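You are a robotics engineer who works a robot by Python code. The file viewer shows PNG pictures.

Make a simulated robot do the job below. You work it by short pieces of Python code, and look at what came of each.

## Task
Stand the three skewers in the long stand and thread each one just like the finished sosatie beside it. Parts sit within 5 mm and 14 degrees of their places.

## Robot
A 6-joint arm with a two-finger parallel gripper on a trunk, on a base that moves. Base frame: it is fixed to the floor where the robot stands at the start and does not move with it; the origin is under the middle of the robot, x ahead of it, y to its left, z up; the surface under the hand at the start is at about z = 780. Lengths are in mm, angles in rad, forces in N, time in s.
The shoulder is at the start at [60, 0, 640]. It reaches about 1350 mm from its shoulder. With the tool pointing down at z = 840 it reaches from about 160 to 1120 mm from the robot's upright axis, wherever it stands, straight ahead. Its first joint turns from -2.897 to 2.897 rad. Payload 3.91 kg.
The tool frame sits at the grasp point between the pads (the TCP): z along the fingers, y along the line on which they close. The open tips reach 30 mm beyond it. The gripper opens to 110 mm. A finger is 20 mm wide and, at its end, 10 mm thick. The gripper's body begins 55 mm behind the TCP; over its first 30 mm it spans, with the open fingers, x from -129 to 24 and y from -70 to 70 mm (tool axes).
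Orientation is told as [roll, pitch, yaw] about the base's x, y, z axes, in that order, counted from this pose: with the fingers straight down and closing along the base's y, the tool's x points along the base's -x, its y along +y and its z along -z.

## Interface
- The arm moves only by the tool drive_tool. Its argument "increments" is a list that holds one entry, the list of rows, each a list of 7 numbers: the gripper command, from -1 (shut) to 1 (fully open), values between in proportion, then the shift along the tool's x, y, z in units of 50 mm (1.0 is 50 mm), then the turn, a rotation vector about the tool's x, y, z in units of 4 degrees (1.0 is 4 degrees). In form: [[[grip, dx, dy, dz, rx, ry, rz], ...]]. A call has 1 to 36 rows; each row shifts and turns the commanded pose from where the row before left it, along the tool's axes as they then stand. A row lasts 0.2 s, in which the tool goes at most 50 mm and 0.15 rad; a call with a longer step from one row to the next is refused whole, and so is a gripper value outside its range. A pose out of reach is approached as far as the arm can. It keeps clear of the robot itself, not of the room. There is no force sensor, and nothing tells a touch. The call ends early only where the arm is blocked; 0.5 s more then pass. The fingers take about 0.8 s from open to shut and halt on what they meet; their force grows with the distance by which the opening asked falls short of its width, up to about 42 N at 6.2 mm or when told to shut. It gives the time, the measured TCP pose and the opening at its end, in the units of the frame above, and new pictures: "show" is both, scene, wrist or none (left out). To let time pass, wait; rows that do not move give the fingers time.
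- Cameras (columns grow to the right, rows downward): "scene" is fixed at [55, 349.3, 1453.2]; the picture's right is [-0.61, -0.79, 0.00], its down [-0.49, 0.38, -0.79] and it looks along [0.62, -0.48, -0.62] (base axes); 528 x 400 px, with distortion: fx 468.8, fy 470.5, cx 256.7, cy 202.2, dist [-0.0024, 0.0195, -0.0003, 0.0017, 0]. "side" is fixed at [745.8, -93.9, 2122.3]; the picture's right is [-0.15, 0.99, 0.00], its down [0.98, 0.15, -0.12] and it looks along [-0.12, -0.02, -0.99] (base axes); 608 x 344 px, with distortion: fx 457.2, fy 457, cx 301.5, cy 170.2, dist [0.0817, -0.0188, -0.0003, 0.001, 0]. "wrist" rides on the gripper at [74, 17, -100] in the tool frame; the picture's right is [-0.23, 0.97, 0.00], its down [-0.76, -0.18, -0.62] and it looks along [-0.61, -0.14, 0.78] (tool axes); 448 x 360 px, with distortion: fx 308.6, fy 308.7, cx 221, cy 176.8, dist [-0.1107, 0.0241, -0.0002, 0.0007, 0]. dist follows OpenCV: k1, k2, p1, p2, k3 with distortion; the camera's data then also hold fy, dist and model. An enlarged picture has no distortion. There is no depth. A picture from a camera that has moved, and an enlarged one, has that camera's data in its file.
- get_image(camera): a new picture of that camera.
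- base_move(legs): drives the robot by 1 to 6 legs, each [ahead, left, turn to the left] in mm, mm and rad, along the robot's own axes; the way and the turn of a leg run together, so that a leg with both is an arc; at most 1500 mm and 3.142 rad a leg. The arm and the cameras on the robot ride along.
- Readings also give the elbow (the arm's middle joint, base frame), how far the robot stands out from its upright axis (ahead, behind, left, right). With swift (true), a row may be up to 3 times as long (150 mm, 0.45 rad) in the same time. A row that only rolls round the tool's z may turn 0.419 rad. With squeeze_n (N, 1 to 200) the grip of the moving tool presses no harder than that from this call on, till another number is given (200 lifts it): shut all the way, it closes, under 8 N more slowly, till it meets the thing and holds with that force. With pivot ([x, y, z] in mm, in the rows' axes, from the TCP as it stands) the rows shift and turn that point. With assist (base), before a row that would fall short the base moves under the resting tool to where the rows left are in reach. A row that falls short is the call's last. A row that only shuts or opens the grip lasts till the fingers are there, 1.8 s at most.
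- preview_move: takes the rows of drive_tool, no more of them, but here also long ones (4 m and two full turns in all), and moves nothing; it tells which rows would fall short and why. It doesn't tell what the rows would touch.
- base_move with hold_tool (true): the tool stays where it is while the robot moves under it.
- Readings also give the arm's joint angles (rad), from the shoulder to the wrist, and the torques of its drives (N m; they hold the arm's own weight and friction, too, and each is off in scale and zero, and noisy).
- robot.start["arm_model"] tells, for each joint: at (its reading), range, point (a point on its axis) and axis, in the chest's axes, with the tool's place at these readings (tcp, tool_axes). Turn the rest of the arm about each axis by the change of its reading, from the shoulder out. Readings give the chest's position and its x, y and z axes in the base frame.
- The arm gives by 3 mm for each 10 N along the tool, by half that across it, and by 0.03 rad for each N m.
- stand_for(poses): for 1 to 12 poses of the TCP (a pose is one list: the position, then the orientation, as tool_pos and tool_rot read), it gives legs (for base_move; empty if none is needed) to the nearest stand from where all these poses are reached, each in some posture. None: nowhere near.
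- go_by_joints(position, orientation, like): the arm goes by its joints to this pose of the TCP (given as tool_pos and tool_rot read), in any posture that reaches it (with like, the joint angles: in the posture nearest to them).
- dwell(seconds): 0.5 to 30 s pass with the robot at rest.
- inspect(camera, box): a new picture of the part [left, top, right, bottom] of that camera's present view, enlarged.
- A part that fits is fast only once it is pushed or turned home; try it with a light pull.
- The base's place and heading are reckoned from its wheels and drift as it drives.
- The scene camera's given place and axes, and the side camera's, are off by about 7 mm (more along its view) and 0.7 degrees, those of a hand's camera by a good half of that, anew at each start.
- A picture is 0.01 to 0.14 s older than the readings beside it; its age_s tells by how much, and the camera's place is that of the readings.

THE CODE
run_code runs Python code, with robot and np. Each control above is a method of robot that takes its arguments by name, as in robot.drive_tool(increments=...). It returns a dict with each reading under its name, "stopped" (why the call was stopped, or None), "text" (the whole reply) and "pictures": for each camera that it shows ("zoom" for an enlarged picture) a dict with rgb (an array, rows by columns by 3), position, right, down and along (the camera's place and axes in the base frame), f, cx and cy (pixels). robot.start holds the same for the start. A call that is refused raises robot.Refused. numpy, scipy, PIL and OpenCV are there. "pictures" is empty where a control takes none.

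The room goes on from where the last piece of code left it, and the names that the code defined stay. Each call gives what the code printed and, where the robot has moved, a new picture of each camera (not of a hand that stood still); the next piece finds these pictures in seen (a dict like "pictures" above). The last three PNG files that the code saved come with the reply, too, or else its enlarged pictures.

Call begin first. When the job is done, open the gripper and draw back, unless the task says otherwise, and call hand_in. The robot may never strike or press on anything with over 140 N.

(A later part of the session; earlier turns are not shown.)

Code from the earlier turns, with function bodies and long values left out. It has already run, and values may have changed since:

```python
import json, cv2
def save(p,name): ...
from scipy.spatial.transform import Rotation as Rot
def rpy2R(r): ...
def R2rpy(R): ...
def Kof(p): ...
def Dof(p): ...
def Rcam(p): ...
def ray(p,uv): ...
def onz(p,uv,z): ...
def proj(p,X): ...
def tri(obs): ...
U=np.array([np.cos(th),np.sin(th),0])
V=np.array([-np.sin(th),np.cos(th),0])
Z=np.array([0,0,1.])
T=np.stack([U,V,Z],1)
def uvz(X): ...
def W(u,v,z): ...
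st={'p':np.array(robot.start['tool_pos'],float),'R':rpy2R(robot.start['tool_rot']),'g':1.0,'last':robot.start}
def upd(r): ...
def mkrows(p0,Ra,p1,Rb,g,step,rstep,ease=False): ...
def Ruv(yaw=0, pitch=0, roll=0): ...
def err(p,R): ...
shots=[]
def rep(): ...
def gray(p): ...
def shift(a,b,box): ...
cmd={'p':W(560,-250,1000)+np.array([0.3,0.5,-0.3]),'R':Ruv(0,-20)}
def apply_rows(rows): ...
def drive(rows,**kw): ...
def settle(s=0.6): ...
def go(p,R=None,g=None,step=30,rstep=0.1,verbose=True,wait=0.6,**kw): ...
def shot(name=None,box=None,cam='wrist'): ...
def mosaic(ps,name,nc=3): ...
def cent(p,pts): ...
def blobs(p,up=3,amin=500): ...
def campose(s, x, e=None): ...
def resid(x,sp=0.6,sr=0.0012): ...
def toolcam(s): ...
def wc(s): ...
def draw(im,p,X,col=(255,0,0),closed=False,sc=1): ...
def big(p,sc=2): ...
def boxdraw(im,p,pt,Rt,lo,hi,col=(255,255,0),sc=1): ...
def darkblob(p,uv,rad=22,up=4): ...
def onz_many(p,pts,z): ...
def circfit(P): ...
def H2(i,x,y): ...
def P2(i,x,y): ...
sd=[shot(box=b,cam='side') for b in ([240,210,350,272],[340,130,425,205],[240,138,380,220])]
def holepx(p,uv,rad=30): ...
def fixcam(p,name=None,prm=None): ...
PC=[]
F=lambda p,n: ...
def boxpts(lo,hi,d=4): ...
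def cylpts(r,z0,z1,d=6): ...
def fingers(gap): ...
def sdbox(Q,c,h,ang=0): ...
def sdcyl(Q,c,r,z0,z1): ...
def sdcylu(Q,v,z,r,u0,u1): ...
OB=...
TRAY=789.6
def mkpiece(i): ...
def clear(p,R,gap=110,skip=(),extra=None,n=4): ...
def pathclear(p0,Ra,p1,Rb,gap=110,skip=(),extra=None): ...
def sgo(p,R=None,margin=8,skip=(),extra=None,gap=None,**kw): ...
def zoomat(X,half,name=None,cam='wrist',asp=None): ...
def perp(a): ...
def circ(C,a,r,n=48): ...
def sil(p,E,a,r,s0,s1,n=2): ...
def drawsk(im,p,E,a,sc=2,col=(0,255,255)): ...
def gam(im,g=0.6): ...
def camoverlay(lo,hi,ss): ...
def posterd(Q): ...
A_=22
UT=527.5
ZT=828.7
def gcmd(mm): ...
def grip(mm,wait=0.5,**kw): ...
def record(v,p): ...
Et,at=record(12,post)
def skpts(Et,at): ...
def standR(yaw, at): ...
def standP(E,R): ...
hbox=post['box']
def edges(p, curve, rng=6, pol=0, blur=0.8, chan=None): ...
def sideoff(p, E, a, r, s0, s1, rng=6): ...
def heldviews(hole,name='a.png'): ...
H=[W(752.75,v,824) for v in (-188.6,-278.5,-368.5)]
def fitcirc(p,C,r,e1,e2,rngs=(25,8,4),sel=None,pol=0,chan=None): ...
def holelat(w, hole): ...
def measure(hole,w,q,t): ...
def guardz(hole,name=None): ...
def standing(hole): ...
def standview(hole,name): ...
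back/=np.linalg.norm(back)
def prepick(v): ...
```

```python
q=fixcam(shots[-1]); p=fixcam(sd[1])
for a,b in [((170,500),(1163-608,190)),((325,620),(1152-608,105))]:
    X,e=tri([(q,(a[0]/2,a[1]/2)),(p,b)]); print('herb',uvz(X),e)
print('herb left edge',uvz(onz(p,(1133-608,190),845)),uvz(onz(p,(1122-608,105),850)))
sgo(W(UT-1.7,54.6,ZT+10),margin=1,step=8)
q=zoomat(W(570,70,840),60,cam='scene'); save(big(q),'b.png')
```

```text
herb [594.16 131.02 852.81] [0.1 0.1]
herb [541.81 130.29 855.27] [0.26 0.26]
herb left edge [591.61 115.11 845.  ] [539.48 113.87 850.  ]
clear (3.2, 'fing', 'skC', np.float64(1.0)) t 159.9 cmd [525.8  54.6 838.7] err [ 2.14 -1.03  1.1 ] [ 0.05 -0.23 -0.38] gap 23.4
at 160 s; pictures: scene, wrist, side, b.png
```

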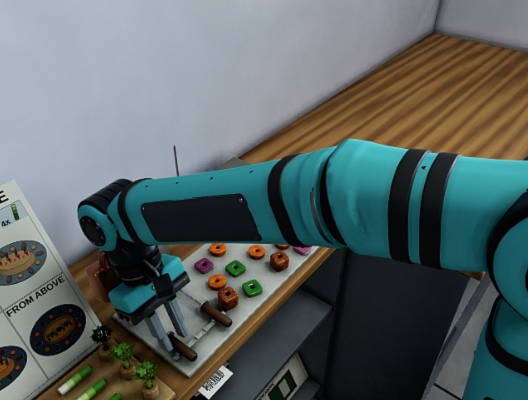

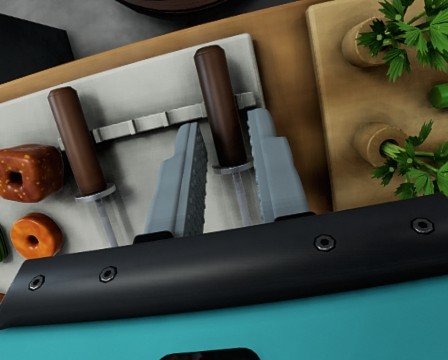

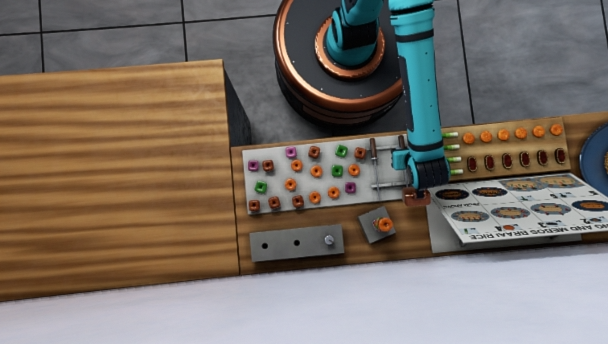

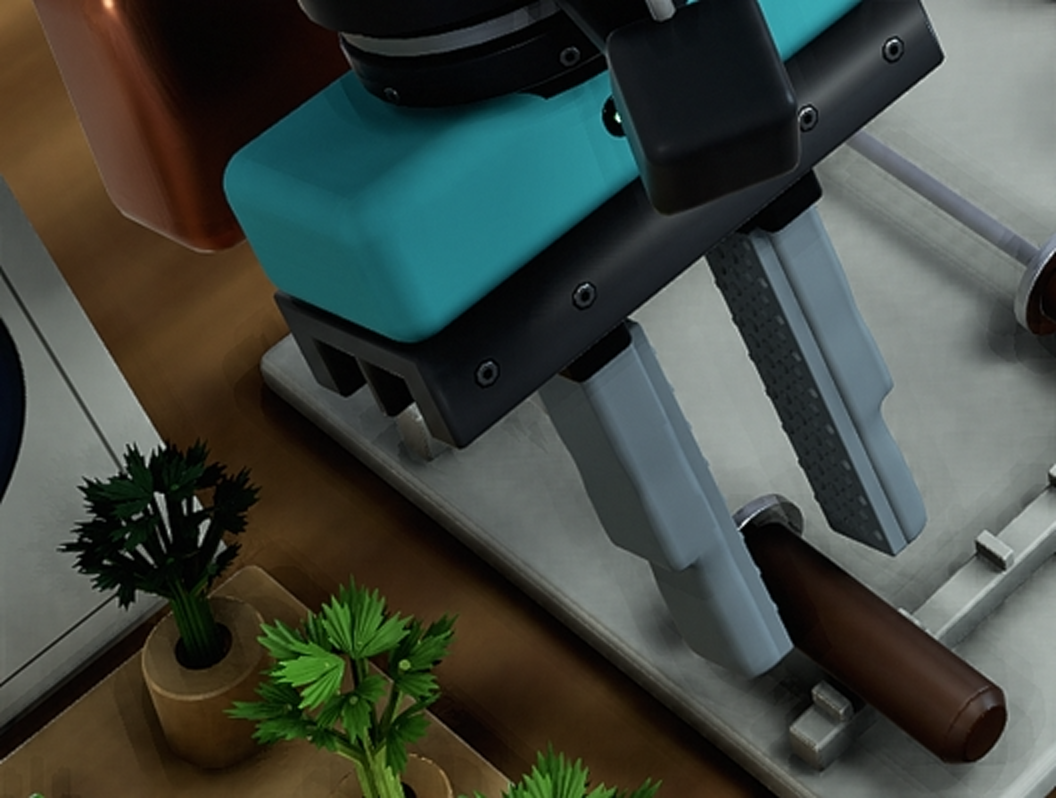

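```python
sgo(W(UT-1.7,54.6,ZT-0.3),margin=0.8,step=6)
pre=shot(box=hbox)
grip(0,squeeze_n=40)
post=wc(shot(box=hbox))
del OB['skC']
sgo(W(UT-4,54.6,ZT+12),margin=0.5,step=6,wait=0)
sgo(W(UT-25,45,910),margin=4,extra=skpts(Et,at))
l1=shot(box=hbox)
ims=[]
for p in (pre,post,l1):
    im=gam(big(p)); drawsk(im,toolcam(p),Et,at); ims.append(im[:,150:750])
mosaic(ims,'a.png',3)
R2=standR(72,at)
for tgt in [(standP(H[1]+Z*5,R2),R2)]:
    rows=mkrows(cmd['p'],cmd['R'],W(540,-250,980),Ruv(30,10),-1,60,0.14)+mkrows(W(540,-250,980),Ruv(30,10),tgt[0],tgt[1],-1,60,0.14)
    print(len(rows),robot.preview_move(increments=[rows])['text'])
```

```text
clear (1.9, 'fing', 'rack', np.float64(1.0)) t 161.4 cmd [525.8  54.6 828.4] err [ 1.41 -0.23  0.2 ] [ 0.05 -0.23 -0.38] gap 23.4
grip 0 gap 14.5 t 162.5
clear (1.9, 'fing', 'rack', np.float64(0.0)) t 163.5 cmd [523.5  54.6 840.7] err [1.99 0.3  0.9 ] [ 0.05 -0.11 -0.5 ] gap 14.5
clear (8.4, 'box', 'herbs', np.float64(0.0)) t 165.3 cmd [502.5  45.  910. ] err [ 2.36 -1.75  0.8 ] [ 0.05 -0.11 -0.39] gap 14.5
15 every row is in reach
at 165 s; pictures: scene, wrist, side, a.png
```

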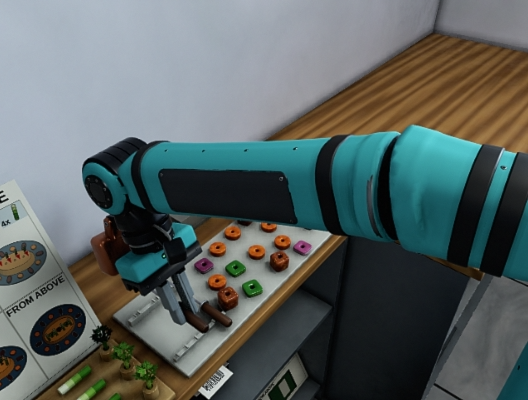

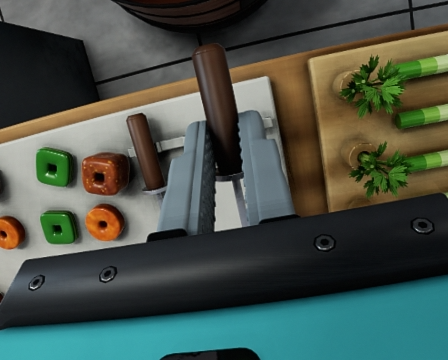

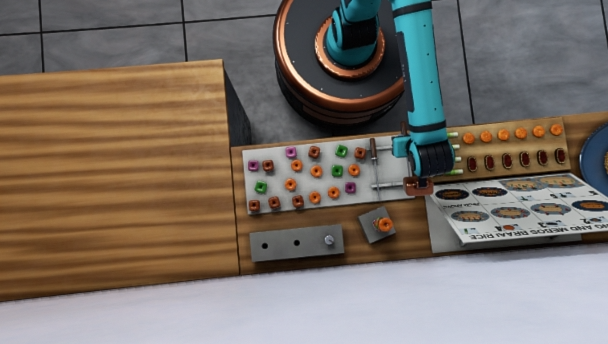

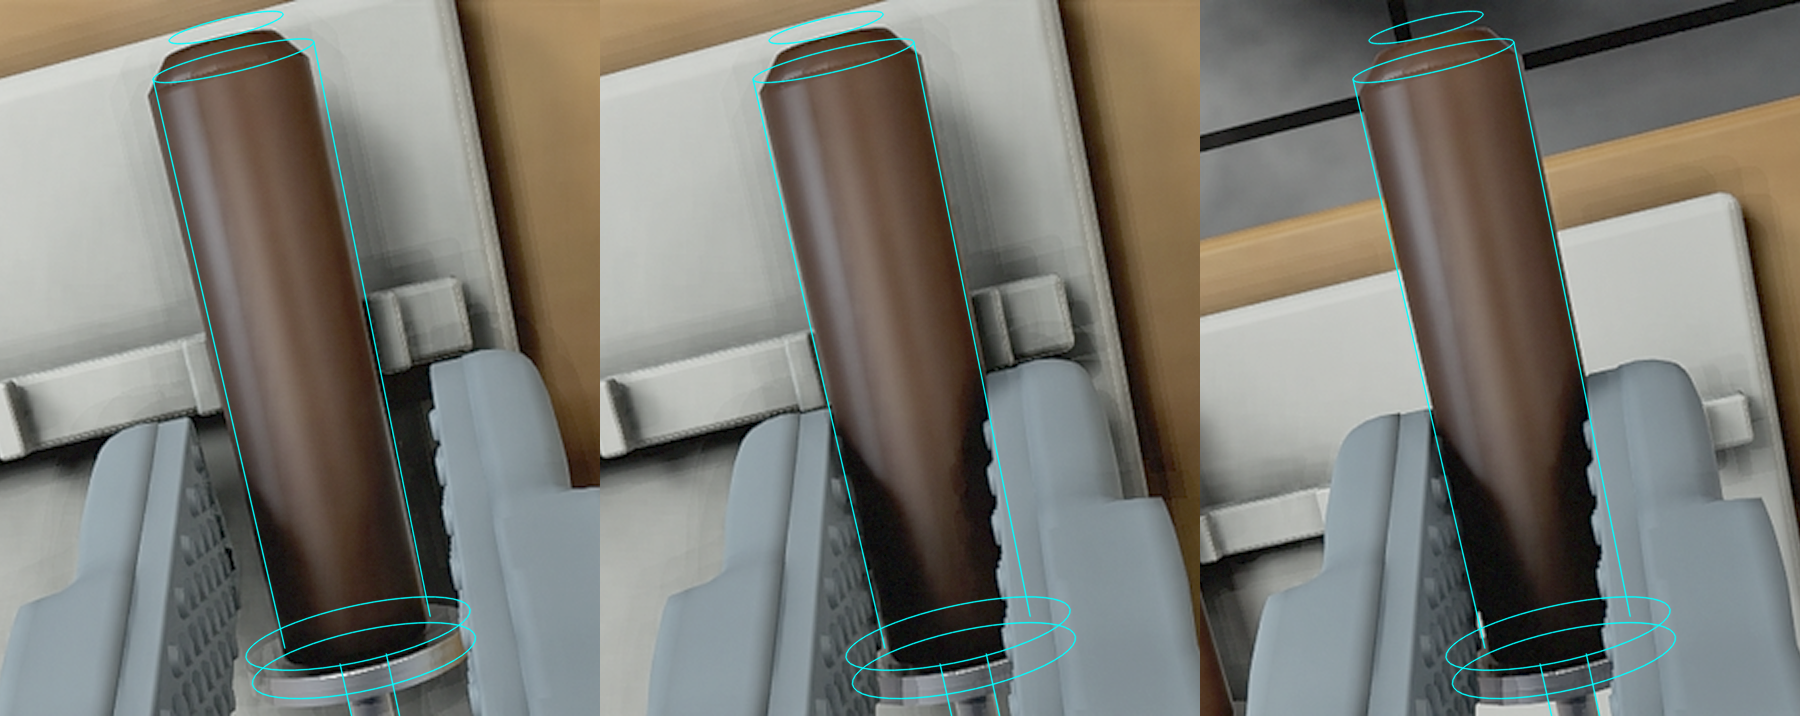

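```python
Et0,at0=Et.copy(),at.copy()
Et=Et0+1.2*at0
ex=skpts(Et,at)
sgo(W(500,-60,960),Ruv(0,-5),extra=ex,wait=0)
sgo(W(540,-280,980),Ruv(30,10),extra=ex,wait=0)
sgo(standP(H[1]+W(-70,-60,100),R2),R2,extra=ex,rstep=0.08)
print(st['last']['joint angles'])
sgo(standP(H[1]+Z*40,R2),R2,extra=ex)
print(st['last']['joint angles'])
```

```text
clear (38.2, 'fing', 'herbs', np.float64(0.0)) t 166.7 cmd [500. -60. 960.] err [2.43 0.07 1.1 ] [ 0.23 -0.02 -0.15] gap 14.5
clear (75.0, 'held', 'model', np.float64(0.0)) t 169.4 cmd [ 540. -280.  980.] err [ 0.55 -1.12  3.1 ] [ 0.04 -0.07 -0.11] gap 14.5
clear (99.7, 'held', 'p4', np.float64(0.6)) t 173.8 cmd [ 675.62 -360.44  977.61] err [-1.46 -0.68 -0.41] [ 0.21 -0.22  0.03] gap 14.5
[0.513, 0.321, 0.0, 1.574, 1.052, 1.833, -2.058]
clear (40.0, 'held', 'stand', np.float64(1.0)) t 175.7 cmd [ 745.62 -300.44  917.61] err [ 0.34 -1.7  -0.31] [ 0.21 -0.22  0.03] gap 14.5
[0.398, 0.374, 0.0, 1.609, 1.091, 1.695, -2.084]
at 176 s; pictures: scene, wrist, side
```

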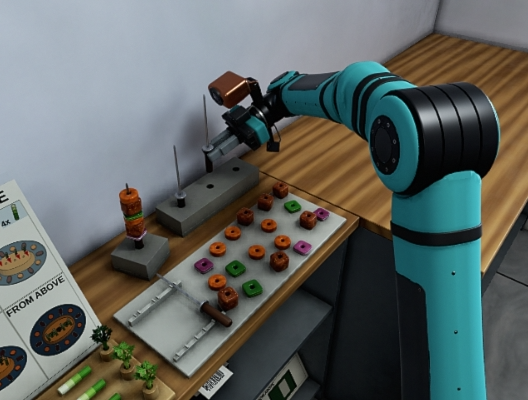

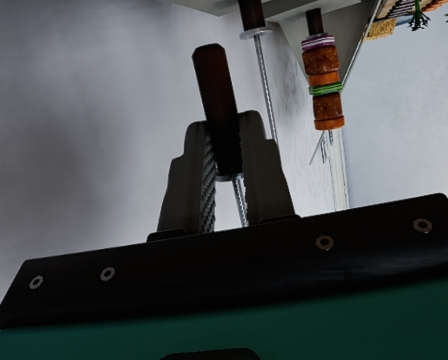

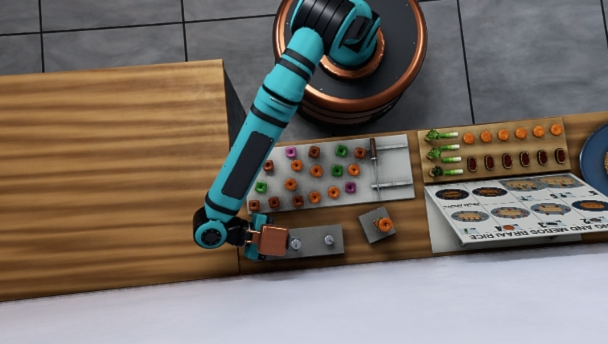

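```python
mz=zoomat(W(724.6,-48.4,900),75); 
sgo(standP(H[1]+Z*5,R2),R2,extra=ex,margin=3,step=10,wait=1.0)
w,q,t=heldviews(H[1]); d=measure(H[1],w,q,t)
save(gam(big(mz),0.8)[::-1,::-1].copy(),'c.png')
```

```text
clear (5.0, 'held', 'stand', np.float64(1.0)) t 178.0 cmd [ 745.62 -300.44  882.61] err [ 0.2  -1.04  1.59] [ 0.22 -0.2   0.03] gap 14.5
scene: handle off 0.05 along [-0.7  -0.72 -0.  ] r 7.29
wrist: handle off -0.38 along tool [ 0.04 -0.99 -0.1 ] r 7.87
blend pose - cmd [ 0.29 -0.19  1.18]
wrist lat 1.07 width 21.0 [-0.91  0.4   0.  ]
scene lat 0.05 r 7.29 [-0.7  -0.72 -0.  ]
side guard [ 0.54 -0.86 68.  ] 12.03783570178149 0.1473017794120881
offset [ 0.54 -0.86  0.  ]
at 178 s; pictures: scene, wrist, side, a.png, b.png, c.png
```

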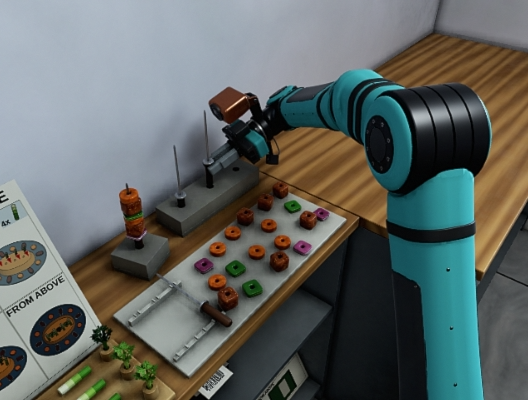

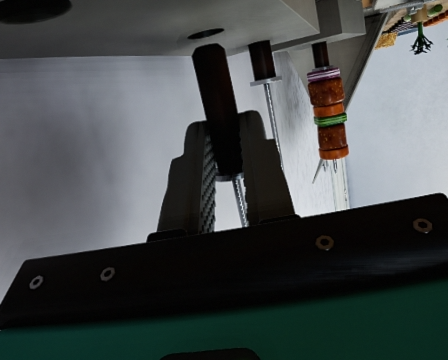

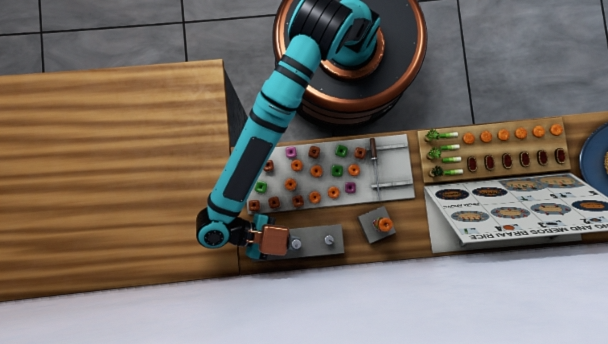

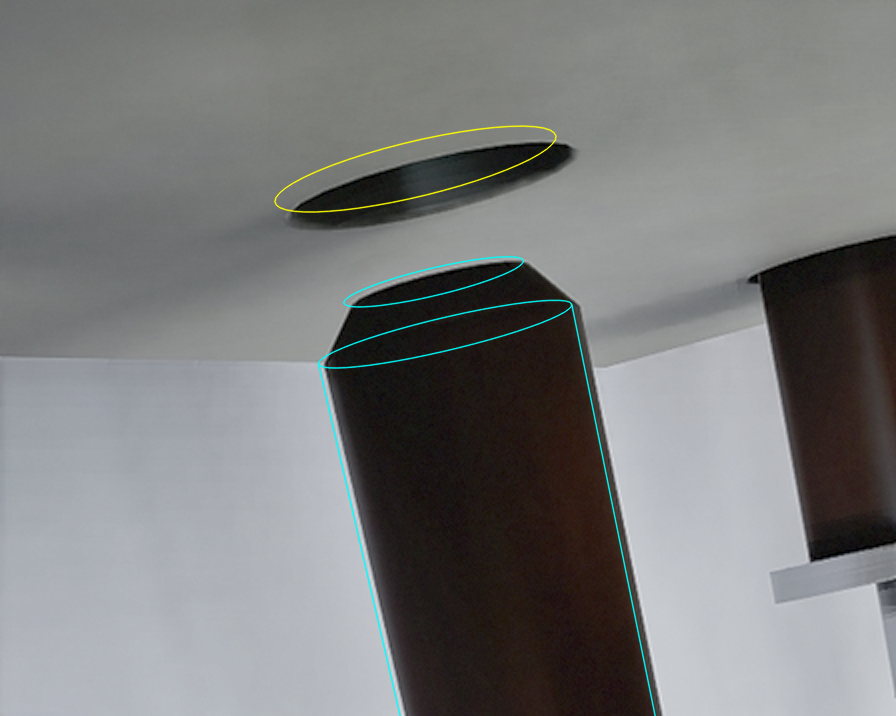

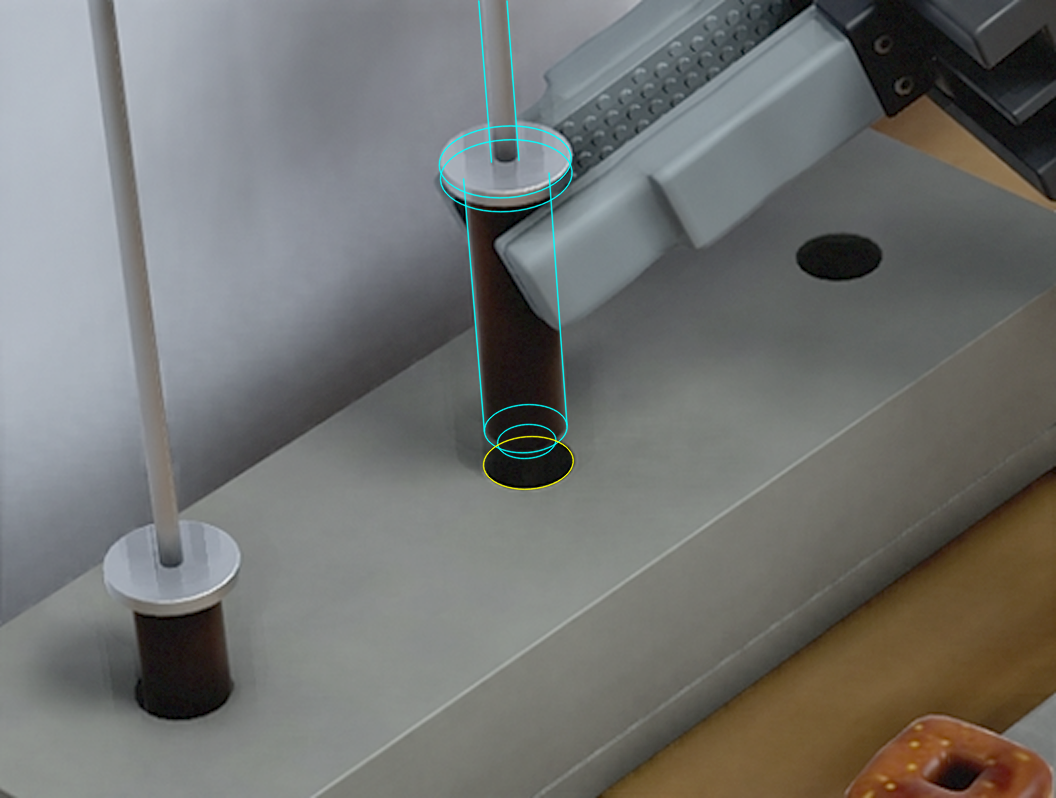

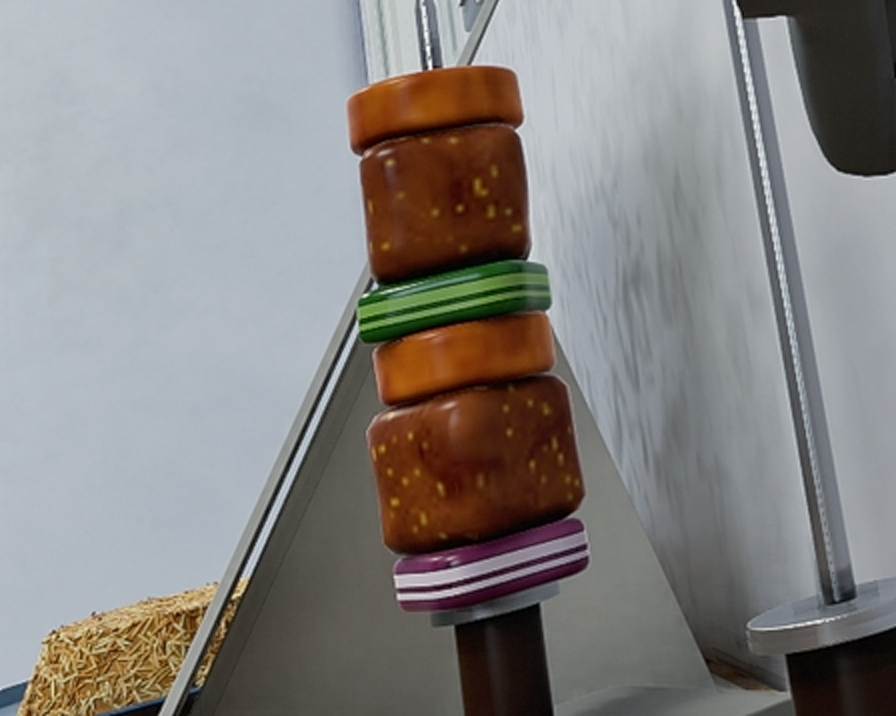

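```python
go(cmd['p']-W(0.5,-0.75,0),wait=1.0)
w,q,t=heldviews(H[1]); d=measure(H[1],w,q,t)
G,r,e=fitcirc(t,cmd['p']+cmd['R']@(Et+at*63),12,U,V,rngs=(8,4,3))
assert np.linalg.norm((G-H[1])[:2])<0.7
sgo(cmd['p']-Z*15,step=2.5,margin=3); print(st['last']['joint torques'])
guardz(H[1],'b.png')
import os; os.remove('c.png')
```

```text
t 179.3 cmd [ 745.12 -299.69  882.61] err [ 0.04 -1.53  0.39] [ 0.15 -0.21  0.09] gap 14.5
scene: handle off 0.28 along [-0.7  -0.72 -0.  ] r 7.33
wrist: handle off -0.38 along tool [ 0.04 -0.99 -0.1 ] r 7.87
blend pose - cmd [ 0.32 -0.33  0.38]
wrist lat 0.35 width 18.1 [-0.91  0.41  0.  ]
scene lat 0.09 r 7.33 [-0.7  -0.72 -0.  ]
side guard [-0.02 -0.36 68.  ] 12.036516396248132 0.16205899727575496
offset [-0.44 -0.17  0.  ]
clear (11.6, 'cam', 'stand', np.float64(1.0)) t 181.5 cmd [ 745.12 -299.69  867.61] err [ 1.21 -1.82  1.89] [ 0.34 -0.2   0.07] gap 14.5
[0.35, -45.0, -1.31, -20.61, 0.69, 0.89, -0.26]
at 181 s; pictures: scene, wrist, side, a.png, b.png
```

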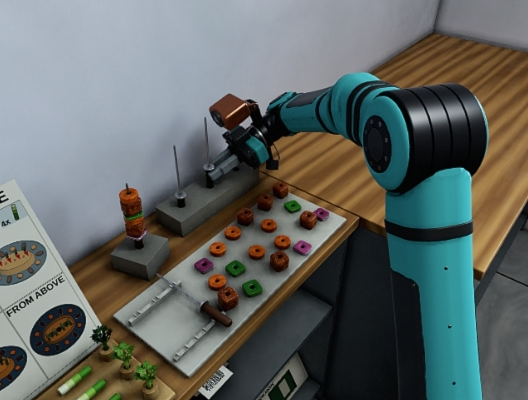

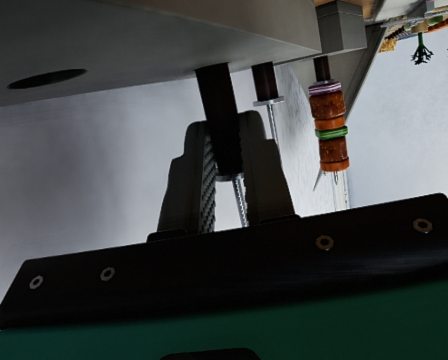

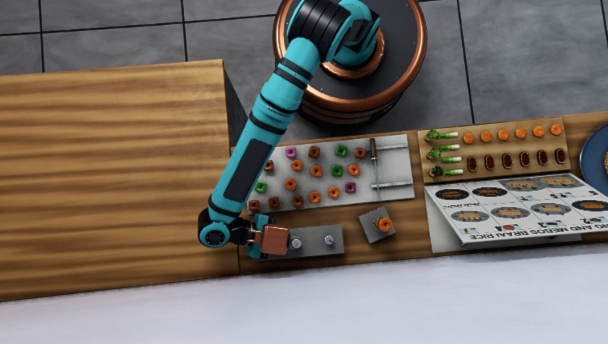

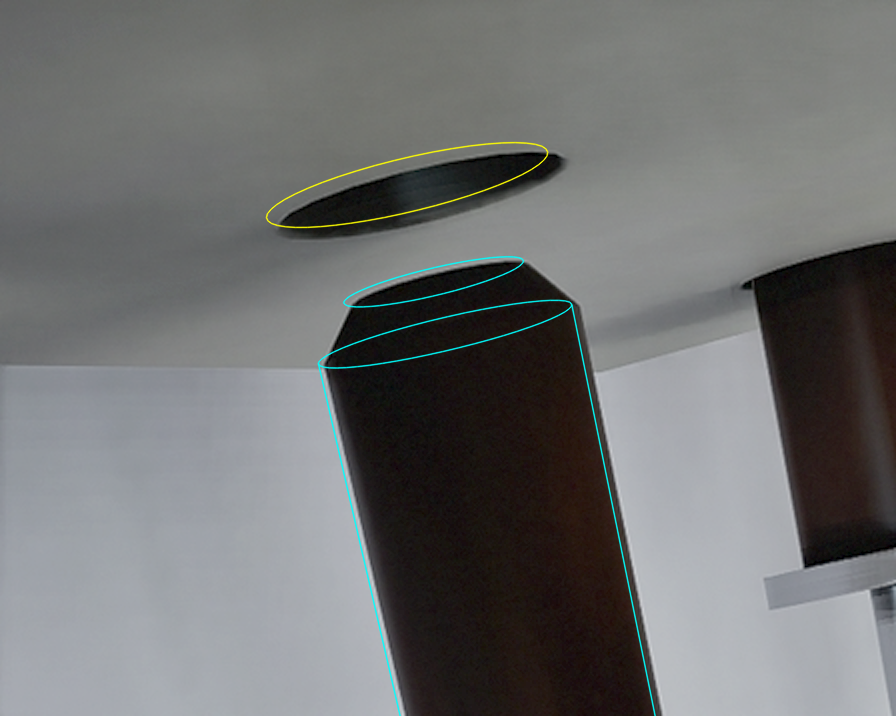

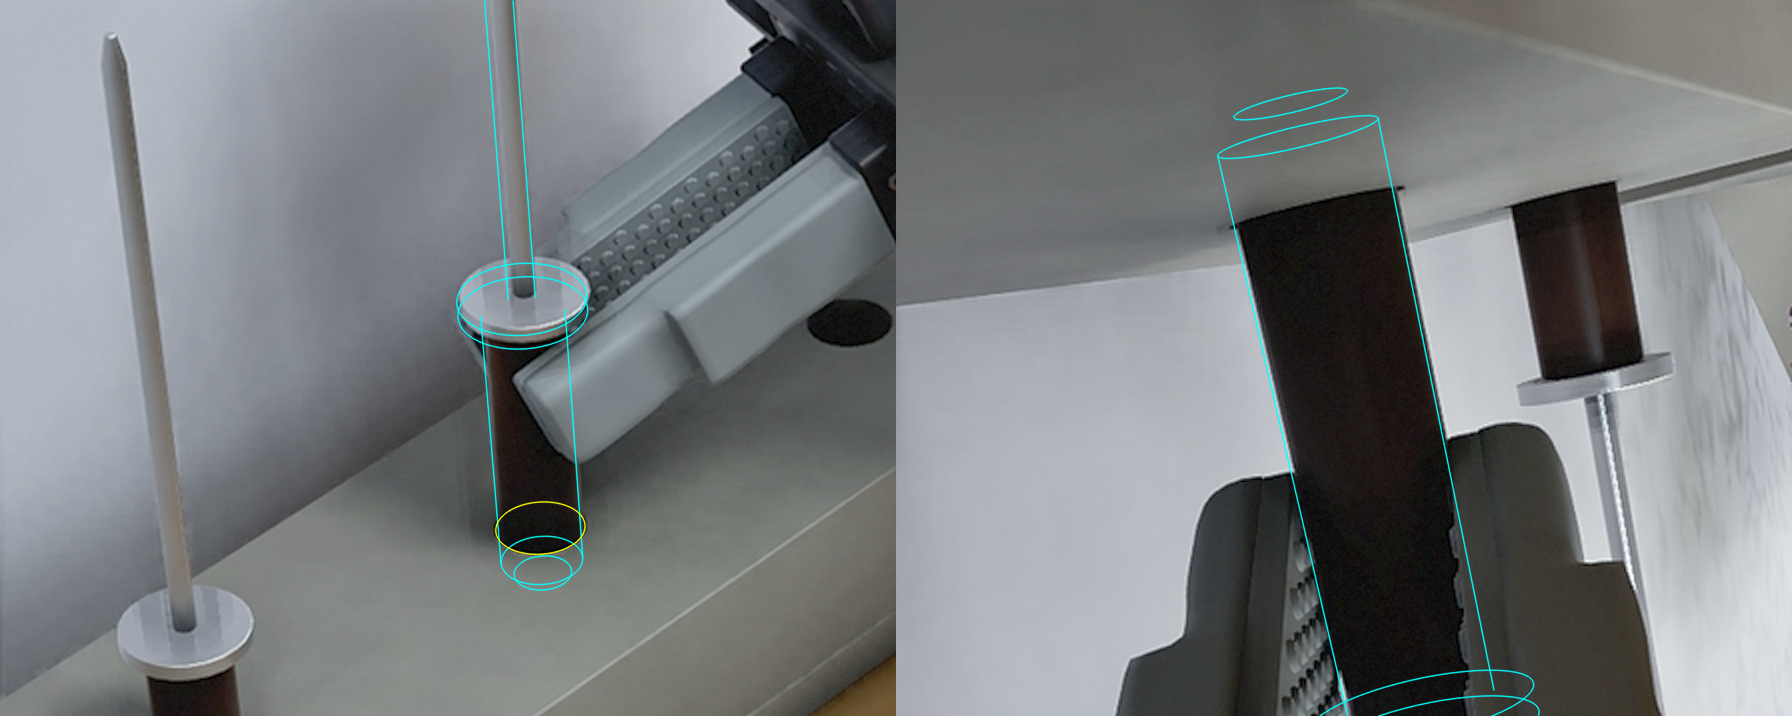

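```python
def finish(hole,i,dz=16):
    sgo(cmd['p']-Z*dz,step=3,margin=5); print(st['last']['joint torques'])
    guardz(hole,'a.png')
    grip(34)
    back=cmd['R'][:,2].copy(); back[2]=0; back/=np.linalg.norm(back)
    sgo(cmd['p']-back*30+Z*14,step=8,margin=3,wait=0)
    OB['st%d'%i]=standing(hole)
    sgo(cmd['p']-back*50+Z*70,margin=3)
    return standview(hole,'b.png')
q=finish(H[1],1)
```

```text
clear (7.1, 'fing', 'stand', np.float64(1.0)) t 183.7 cmd [ 745.12 -299.69  851.61] err [ 0.84 -1.62  0.49] [ 0.32 -0.26  0.03] gap 14.5
[0.16, -44.99, -1.07, -20.95, 0.67, 0.89, -0.17]
grip 34 gap 34.5 t 184.9
clear (7.1, 'fing', 'stand', np.float64(0.0)) t 186.3 cmd [ 735.85 -328.23  865.61] err [ 1.96 -0.84  1.29] [ 0.13 -0.11  0.07] gap 34.5
clear (16.8, 'fing', 'st1', np.float64(0.0)) t 188.1 cmd [ 720.4  -375.78  935.61] err [-0.44  0.76  1.79] [ 0.13 -0.11  0.07] gap 34.5
at 188 s; pictures: scene, wrist, side, a.png, b.png
```

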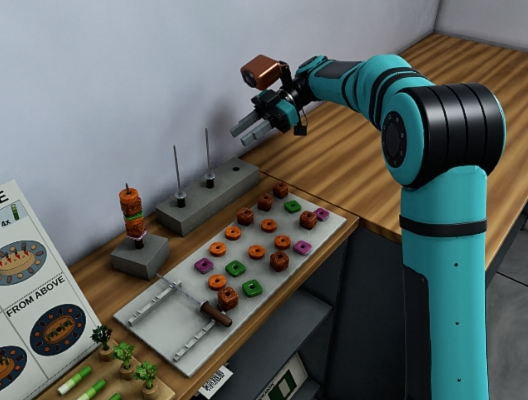

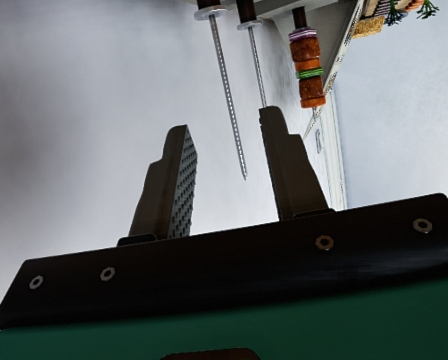

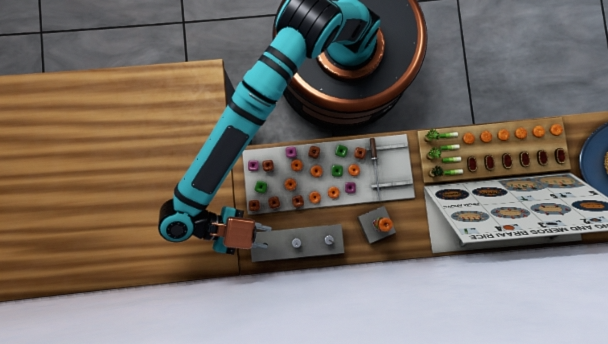

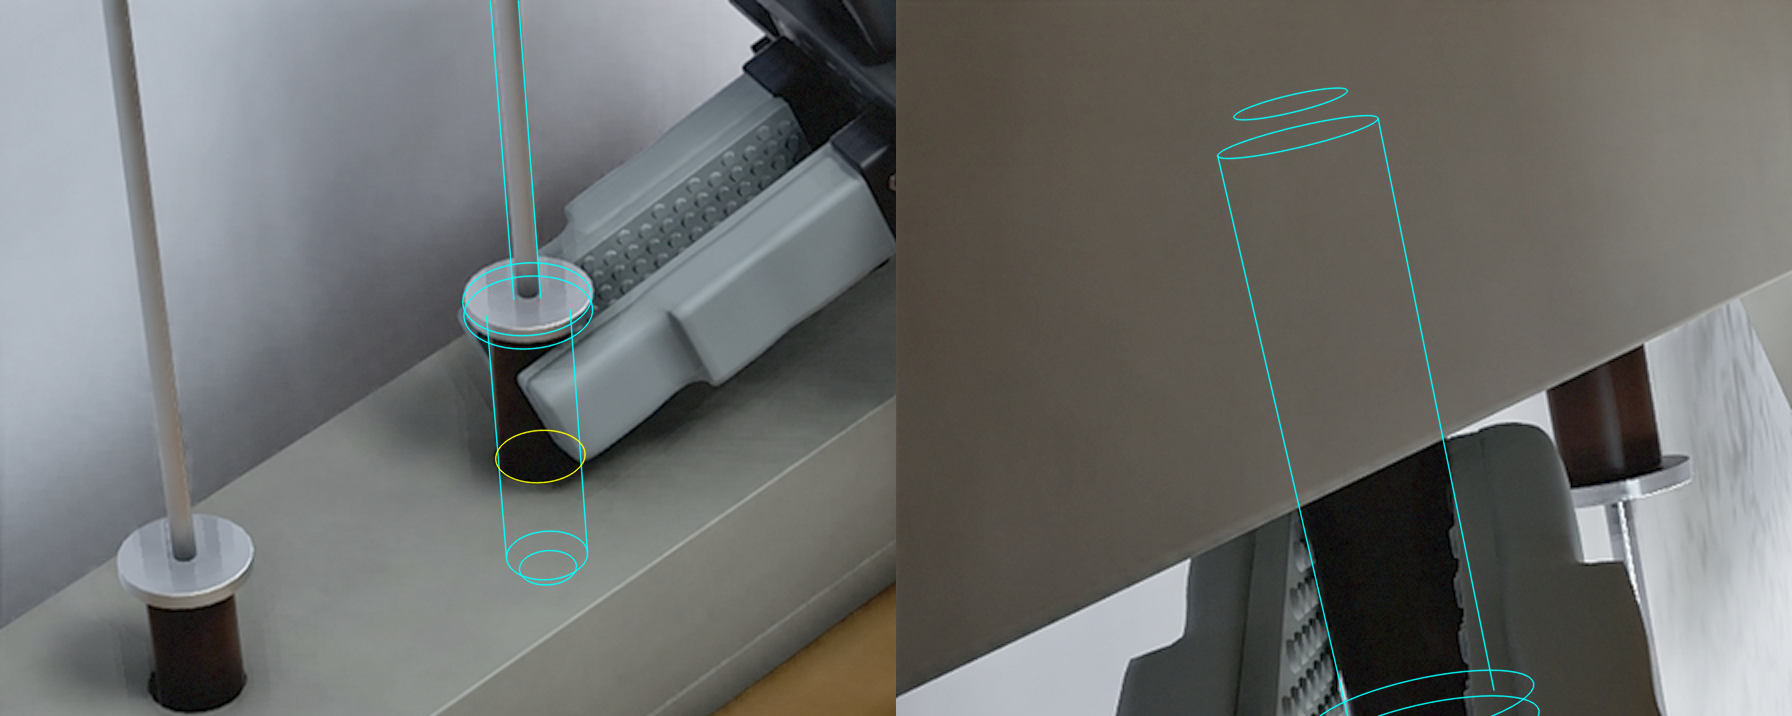

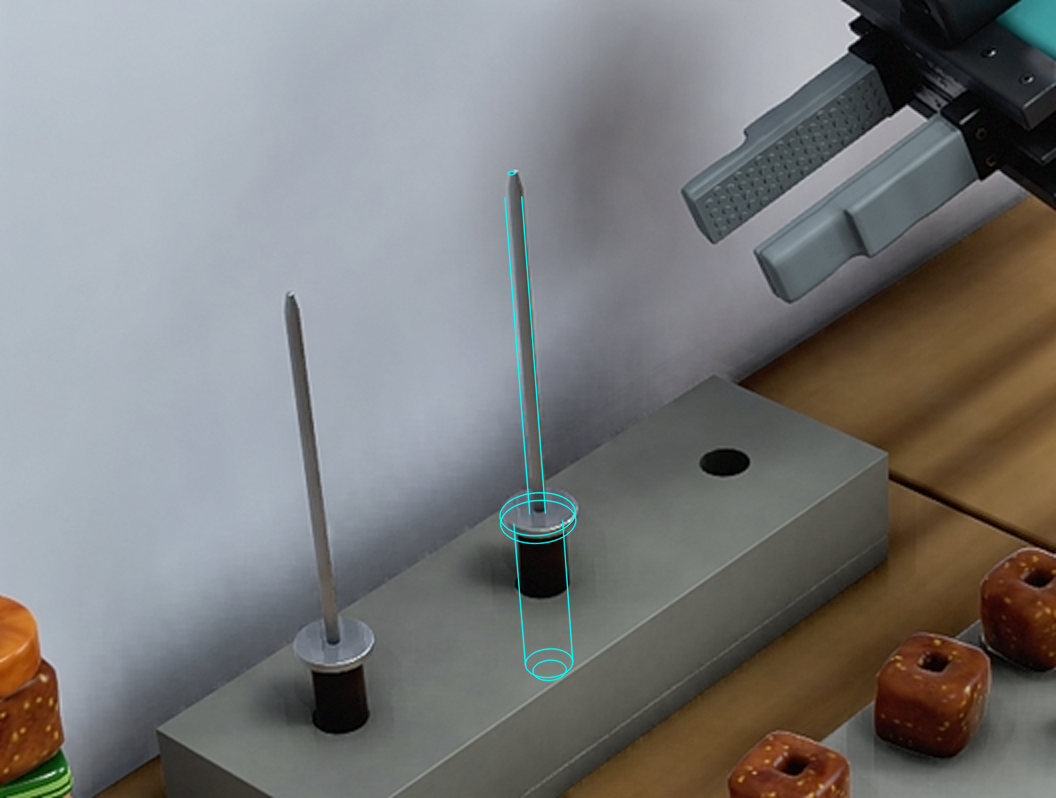

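```python
sgo(W(600,-380,1000),Ruv(50,40),rstep=0.08,wait=0)
sgo(W(520,-200,980),Ruv(0,0),rstep=0.08,wait=0)
grip(21.5)
sgo(W(500,-45,900),Ruv(0,-A_))
ma=zoomat(W(512,-55,805),80)
sgo(W(UT-1,-30,ZT+27),Ruv(0,-A_),margin=3)
prepick(-30)
mb=zoomat(W(512,-55,805),90)
def rbox(s,h,rc,re):
    pts=[]
    for ph in np.linspace(0,np.pi/2,5):
        ins=re*(1-np.cos(ph)); dz=h/2-re+re*np.sin(ph)
        for k in range(4):
            for a in np.linspace(0,np.pi/2,7)+k*np.pi/2:
                c=(s-rc)*np.sqrt(2)*np.array([np.cos(np.pi/4+k*np.pi/2),np.sin(np.pi/4+k*np.pi/2)])
                for sg in (-1,1): pts.append(np.r_[c+(rc-ins)*np.array([np.cos(a),np.sin(a)]),sg*dz])
    return np.array(pts)
def Rz(d): return Rot.from_euler('z',d,degrees=True).as_matrix()
def hullof(p,P):
    uv=proj(p,P); return cv2.convexHull(uv.astype(np.float32))[:,0]
def drawhull(im,p,P,col=(0,255,255),sc=2):
    uv=(hullof(p,P)+.5)*sc-.5; cv2.polylines(im,[np.round(uv*16).astype(np.int32)],True,col,1,cv2.LINE_AA,4)
ims=[]
for p in (ma,mb):
    im=gam(big(p)); c=uvz(PC[17][1]); drawhull(im,p,W(c[0],c[1],TRAY+14)+rbox(14.5,28,6,4)@(T@Rz(-5)).T); ims.append(im)
mosaic(ims,'c.png',2)
```

```text
clear (65.5, 'body', 'wall', np.float64(0.0)) t 190.3 cmd [ 600. -380. 1000.] err [ 1.49 -1.44  2.2 ] [ 0.1  -0.14  0.02] gap 34.5
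clear (102.7, 'lens', 'st0', np.float64(1.0)) t 193.7 cmd [ 520. -200.  980.] err [ 0.29 -0.32  0.5 ] [-0.29 -0.34 -0.31] gap 34.5
grip 21.5 gap 21.4 t 194.7
clear (40.1, 'box', 'model', np.float64(1.0)) t 197.8 cmd [500. -45. 900.] err [ 1.42  0.06 -0.5 ] [-0.32 -0.23 -0.01] gap 21.4
clear (7.3, 'fing', 'p17', np.float64(1.0)) t 199.4 cmd [526.5 -30.  855.7] err [2.76 0.38 0.3 ] [-0.32 -0.23 -0.01] gap 21.4
lat -0.3013763631292381 [ 0.   -1.    0.09] 7.739523670996871 pose-cmd [ 1.76 -0.11  0.38]
at 199 s; pictures: scene, wrist, side, a.png, b.png, c.png
```

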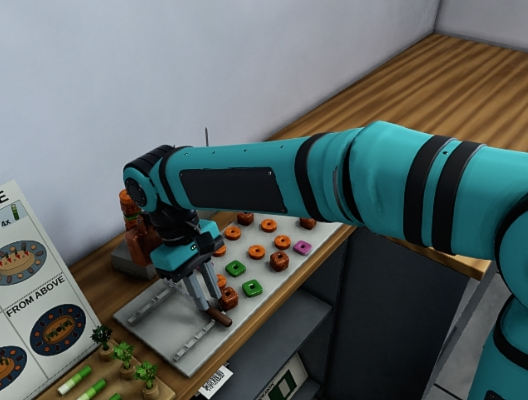

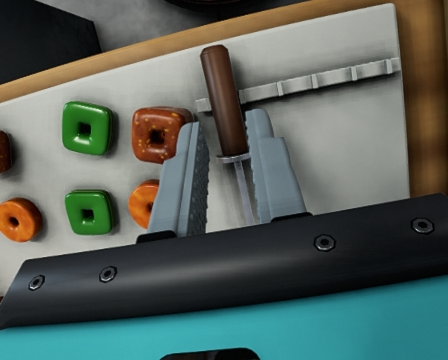

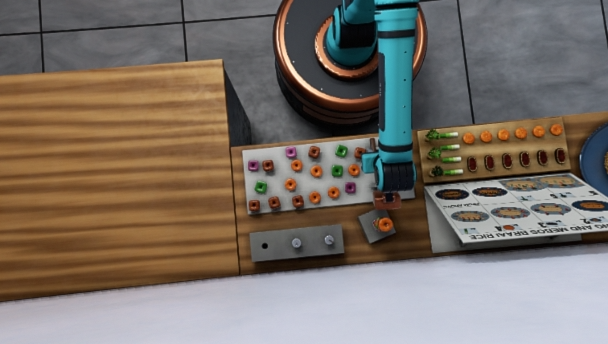

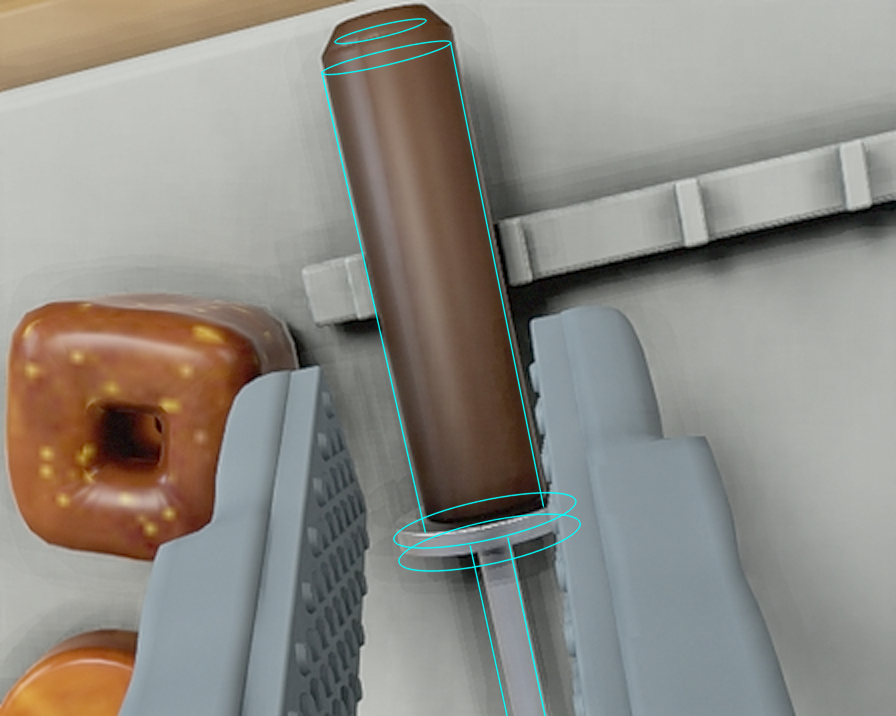

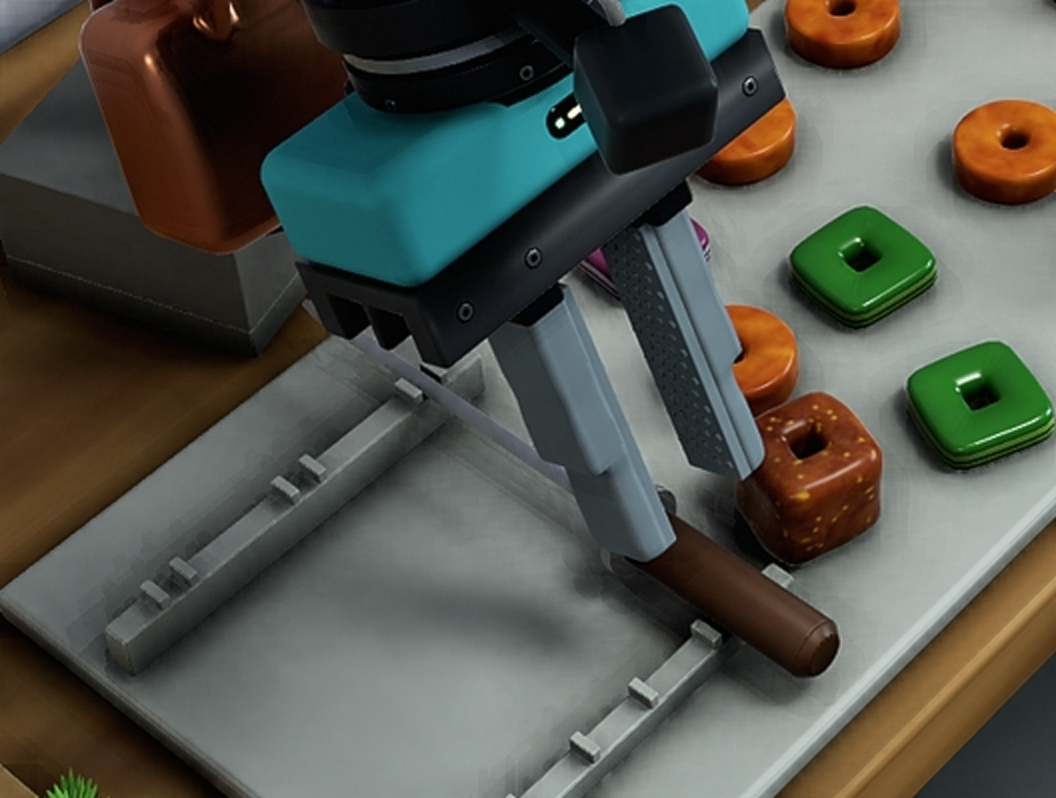

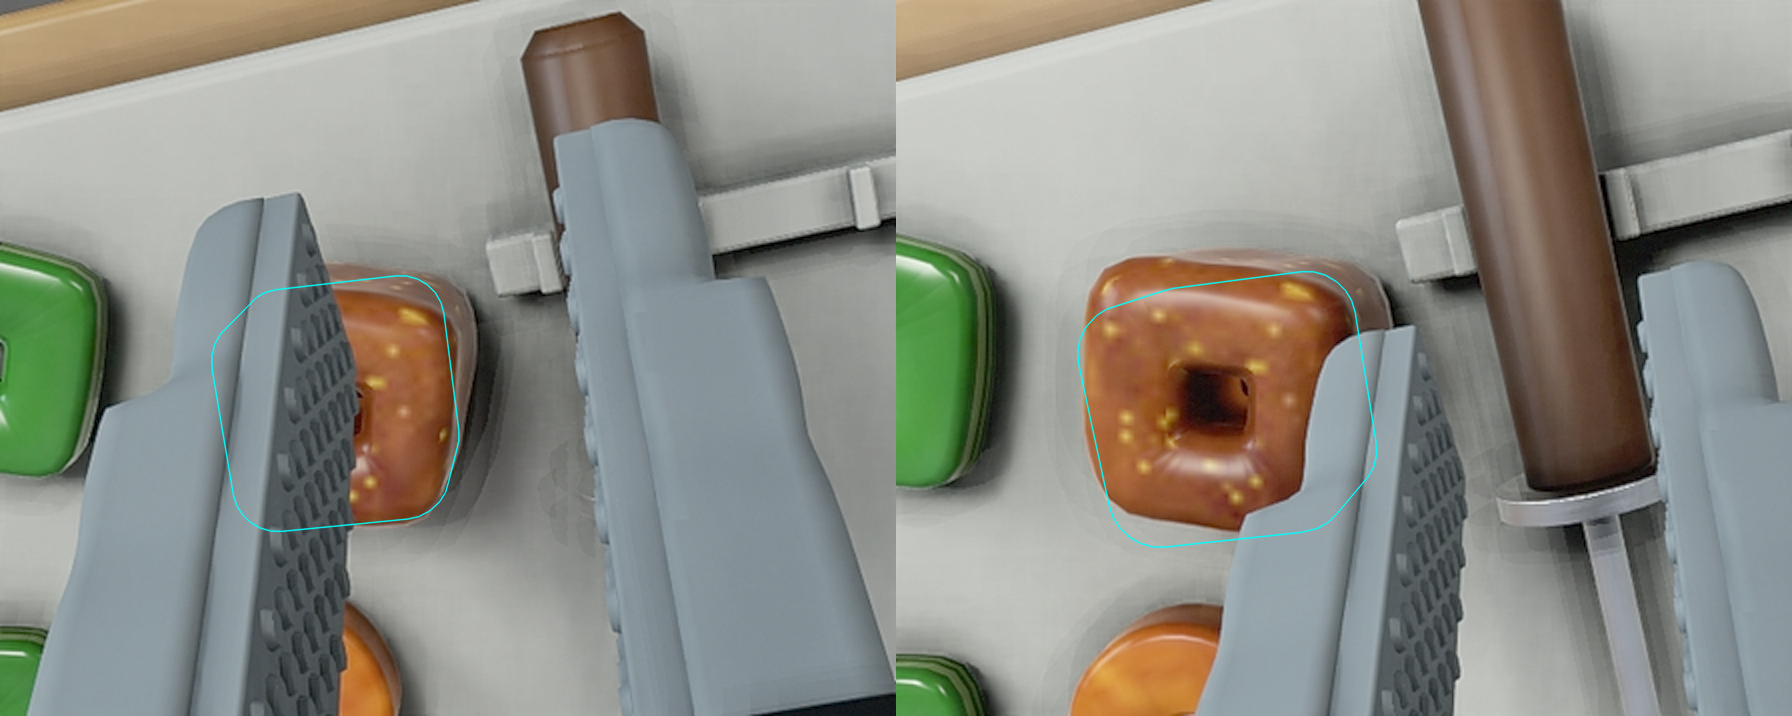

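```python
sgo(W(UT-2.5,-28.9,ZT+12),margin=0,step=5)
p1=shot(box=[120,20,340,200])
im=gam(big(p1)); drawsk(im,toolcam(p1),Et0+cmd['R'].T@(-Z*12),at0); save(im,'a.png')
q=zoomat(W(520,-45,810),44,cam='scene'); save(big(q),'b.png')
```

```text
clear (2.3, 'fing', 'skA', np.float64(1.0)) t 201.1 cmd [525.  -28.9 840.7] err [2.36 0.78 0.8 ] [-0.32 -0.23 -0.01] gap 21.4
at 201 s; pictures: scene, wrist, side, a.png, b.png
```

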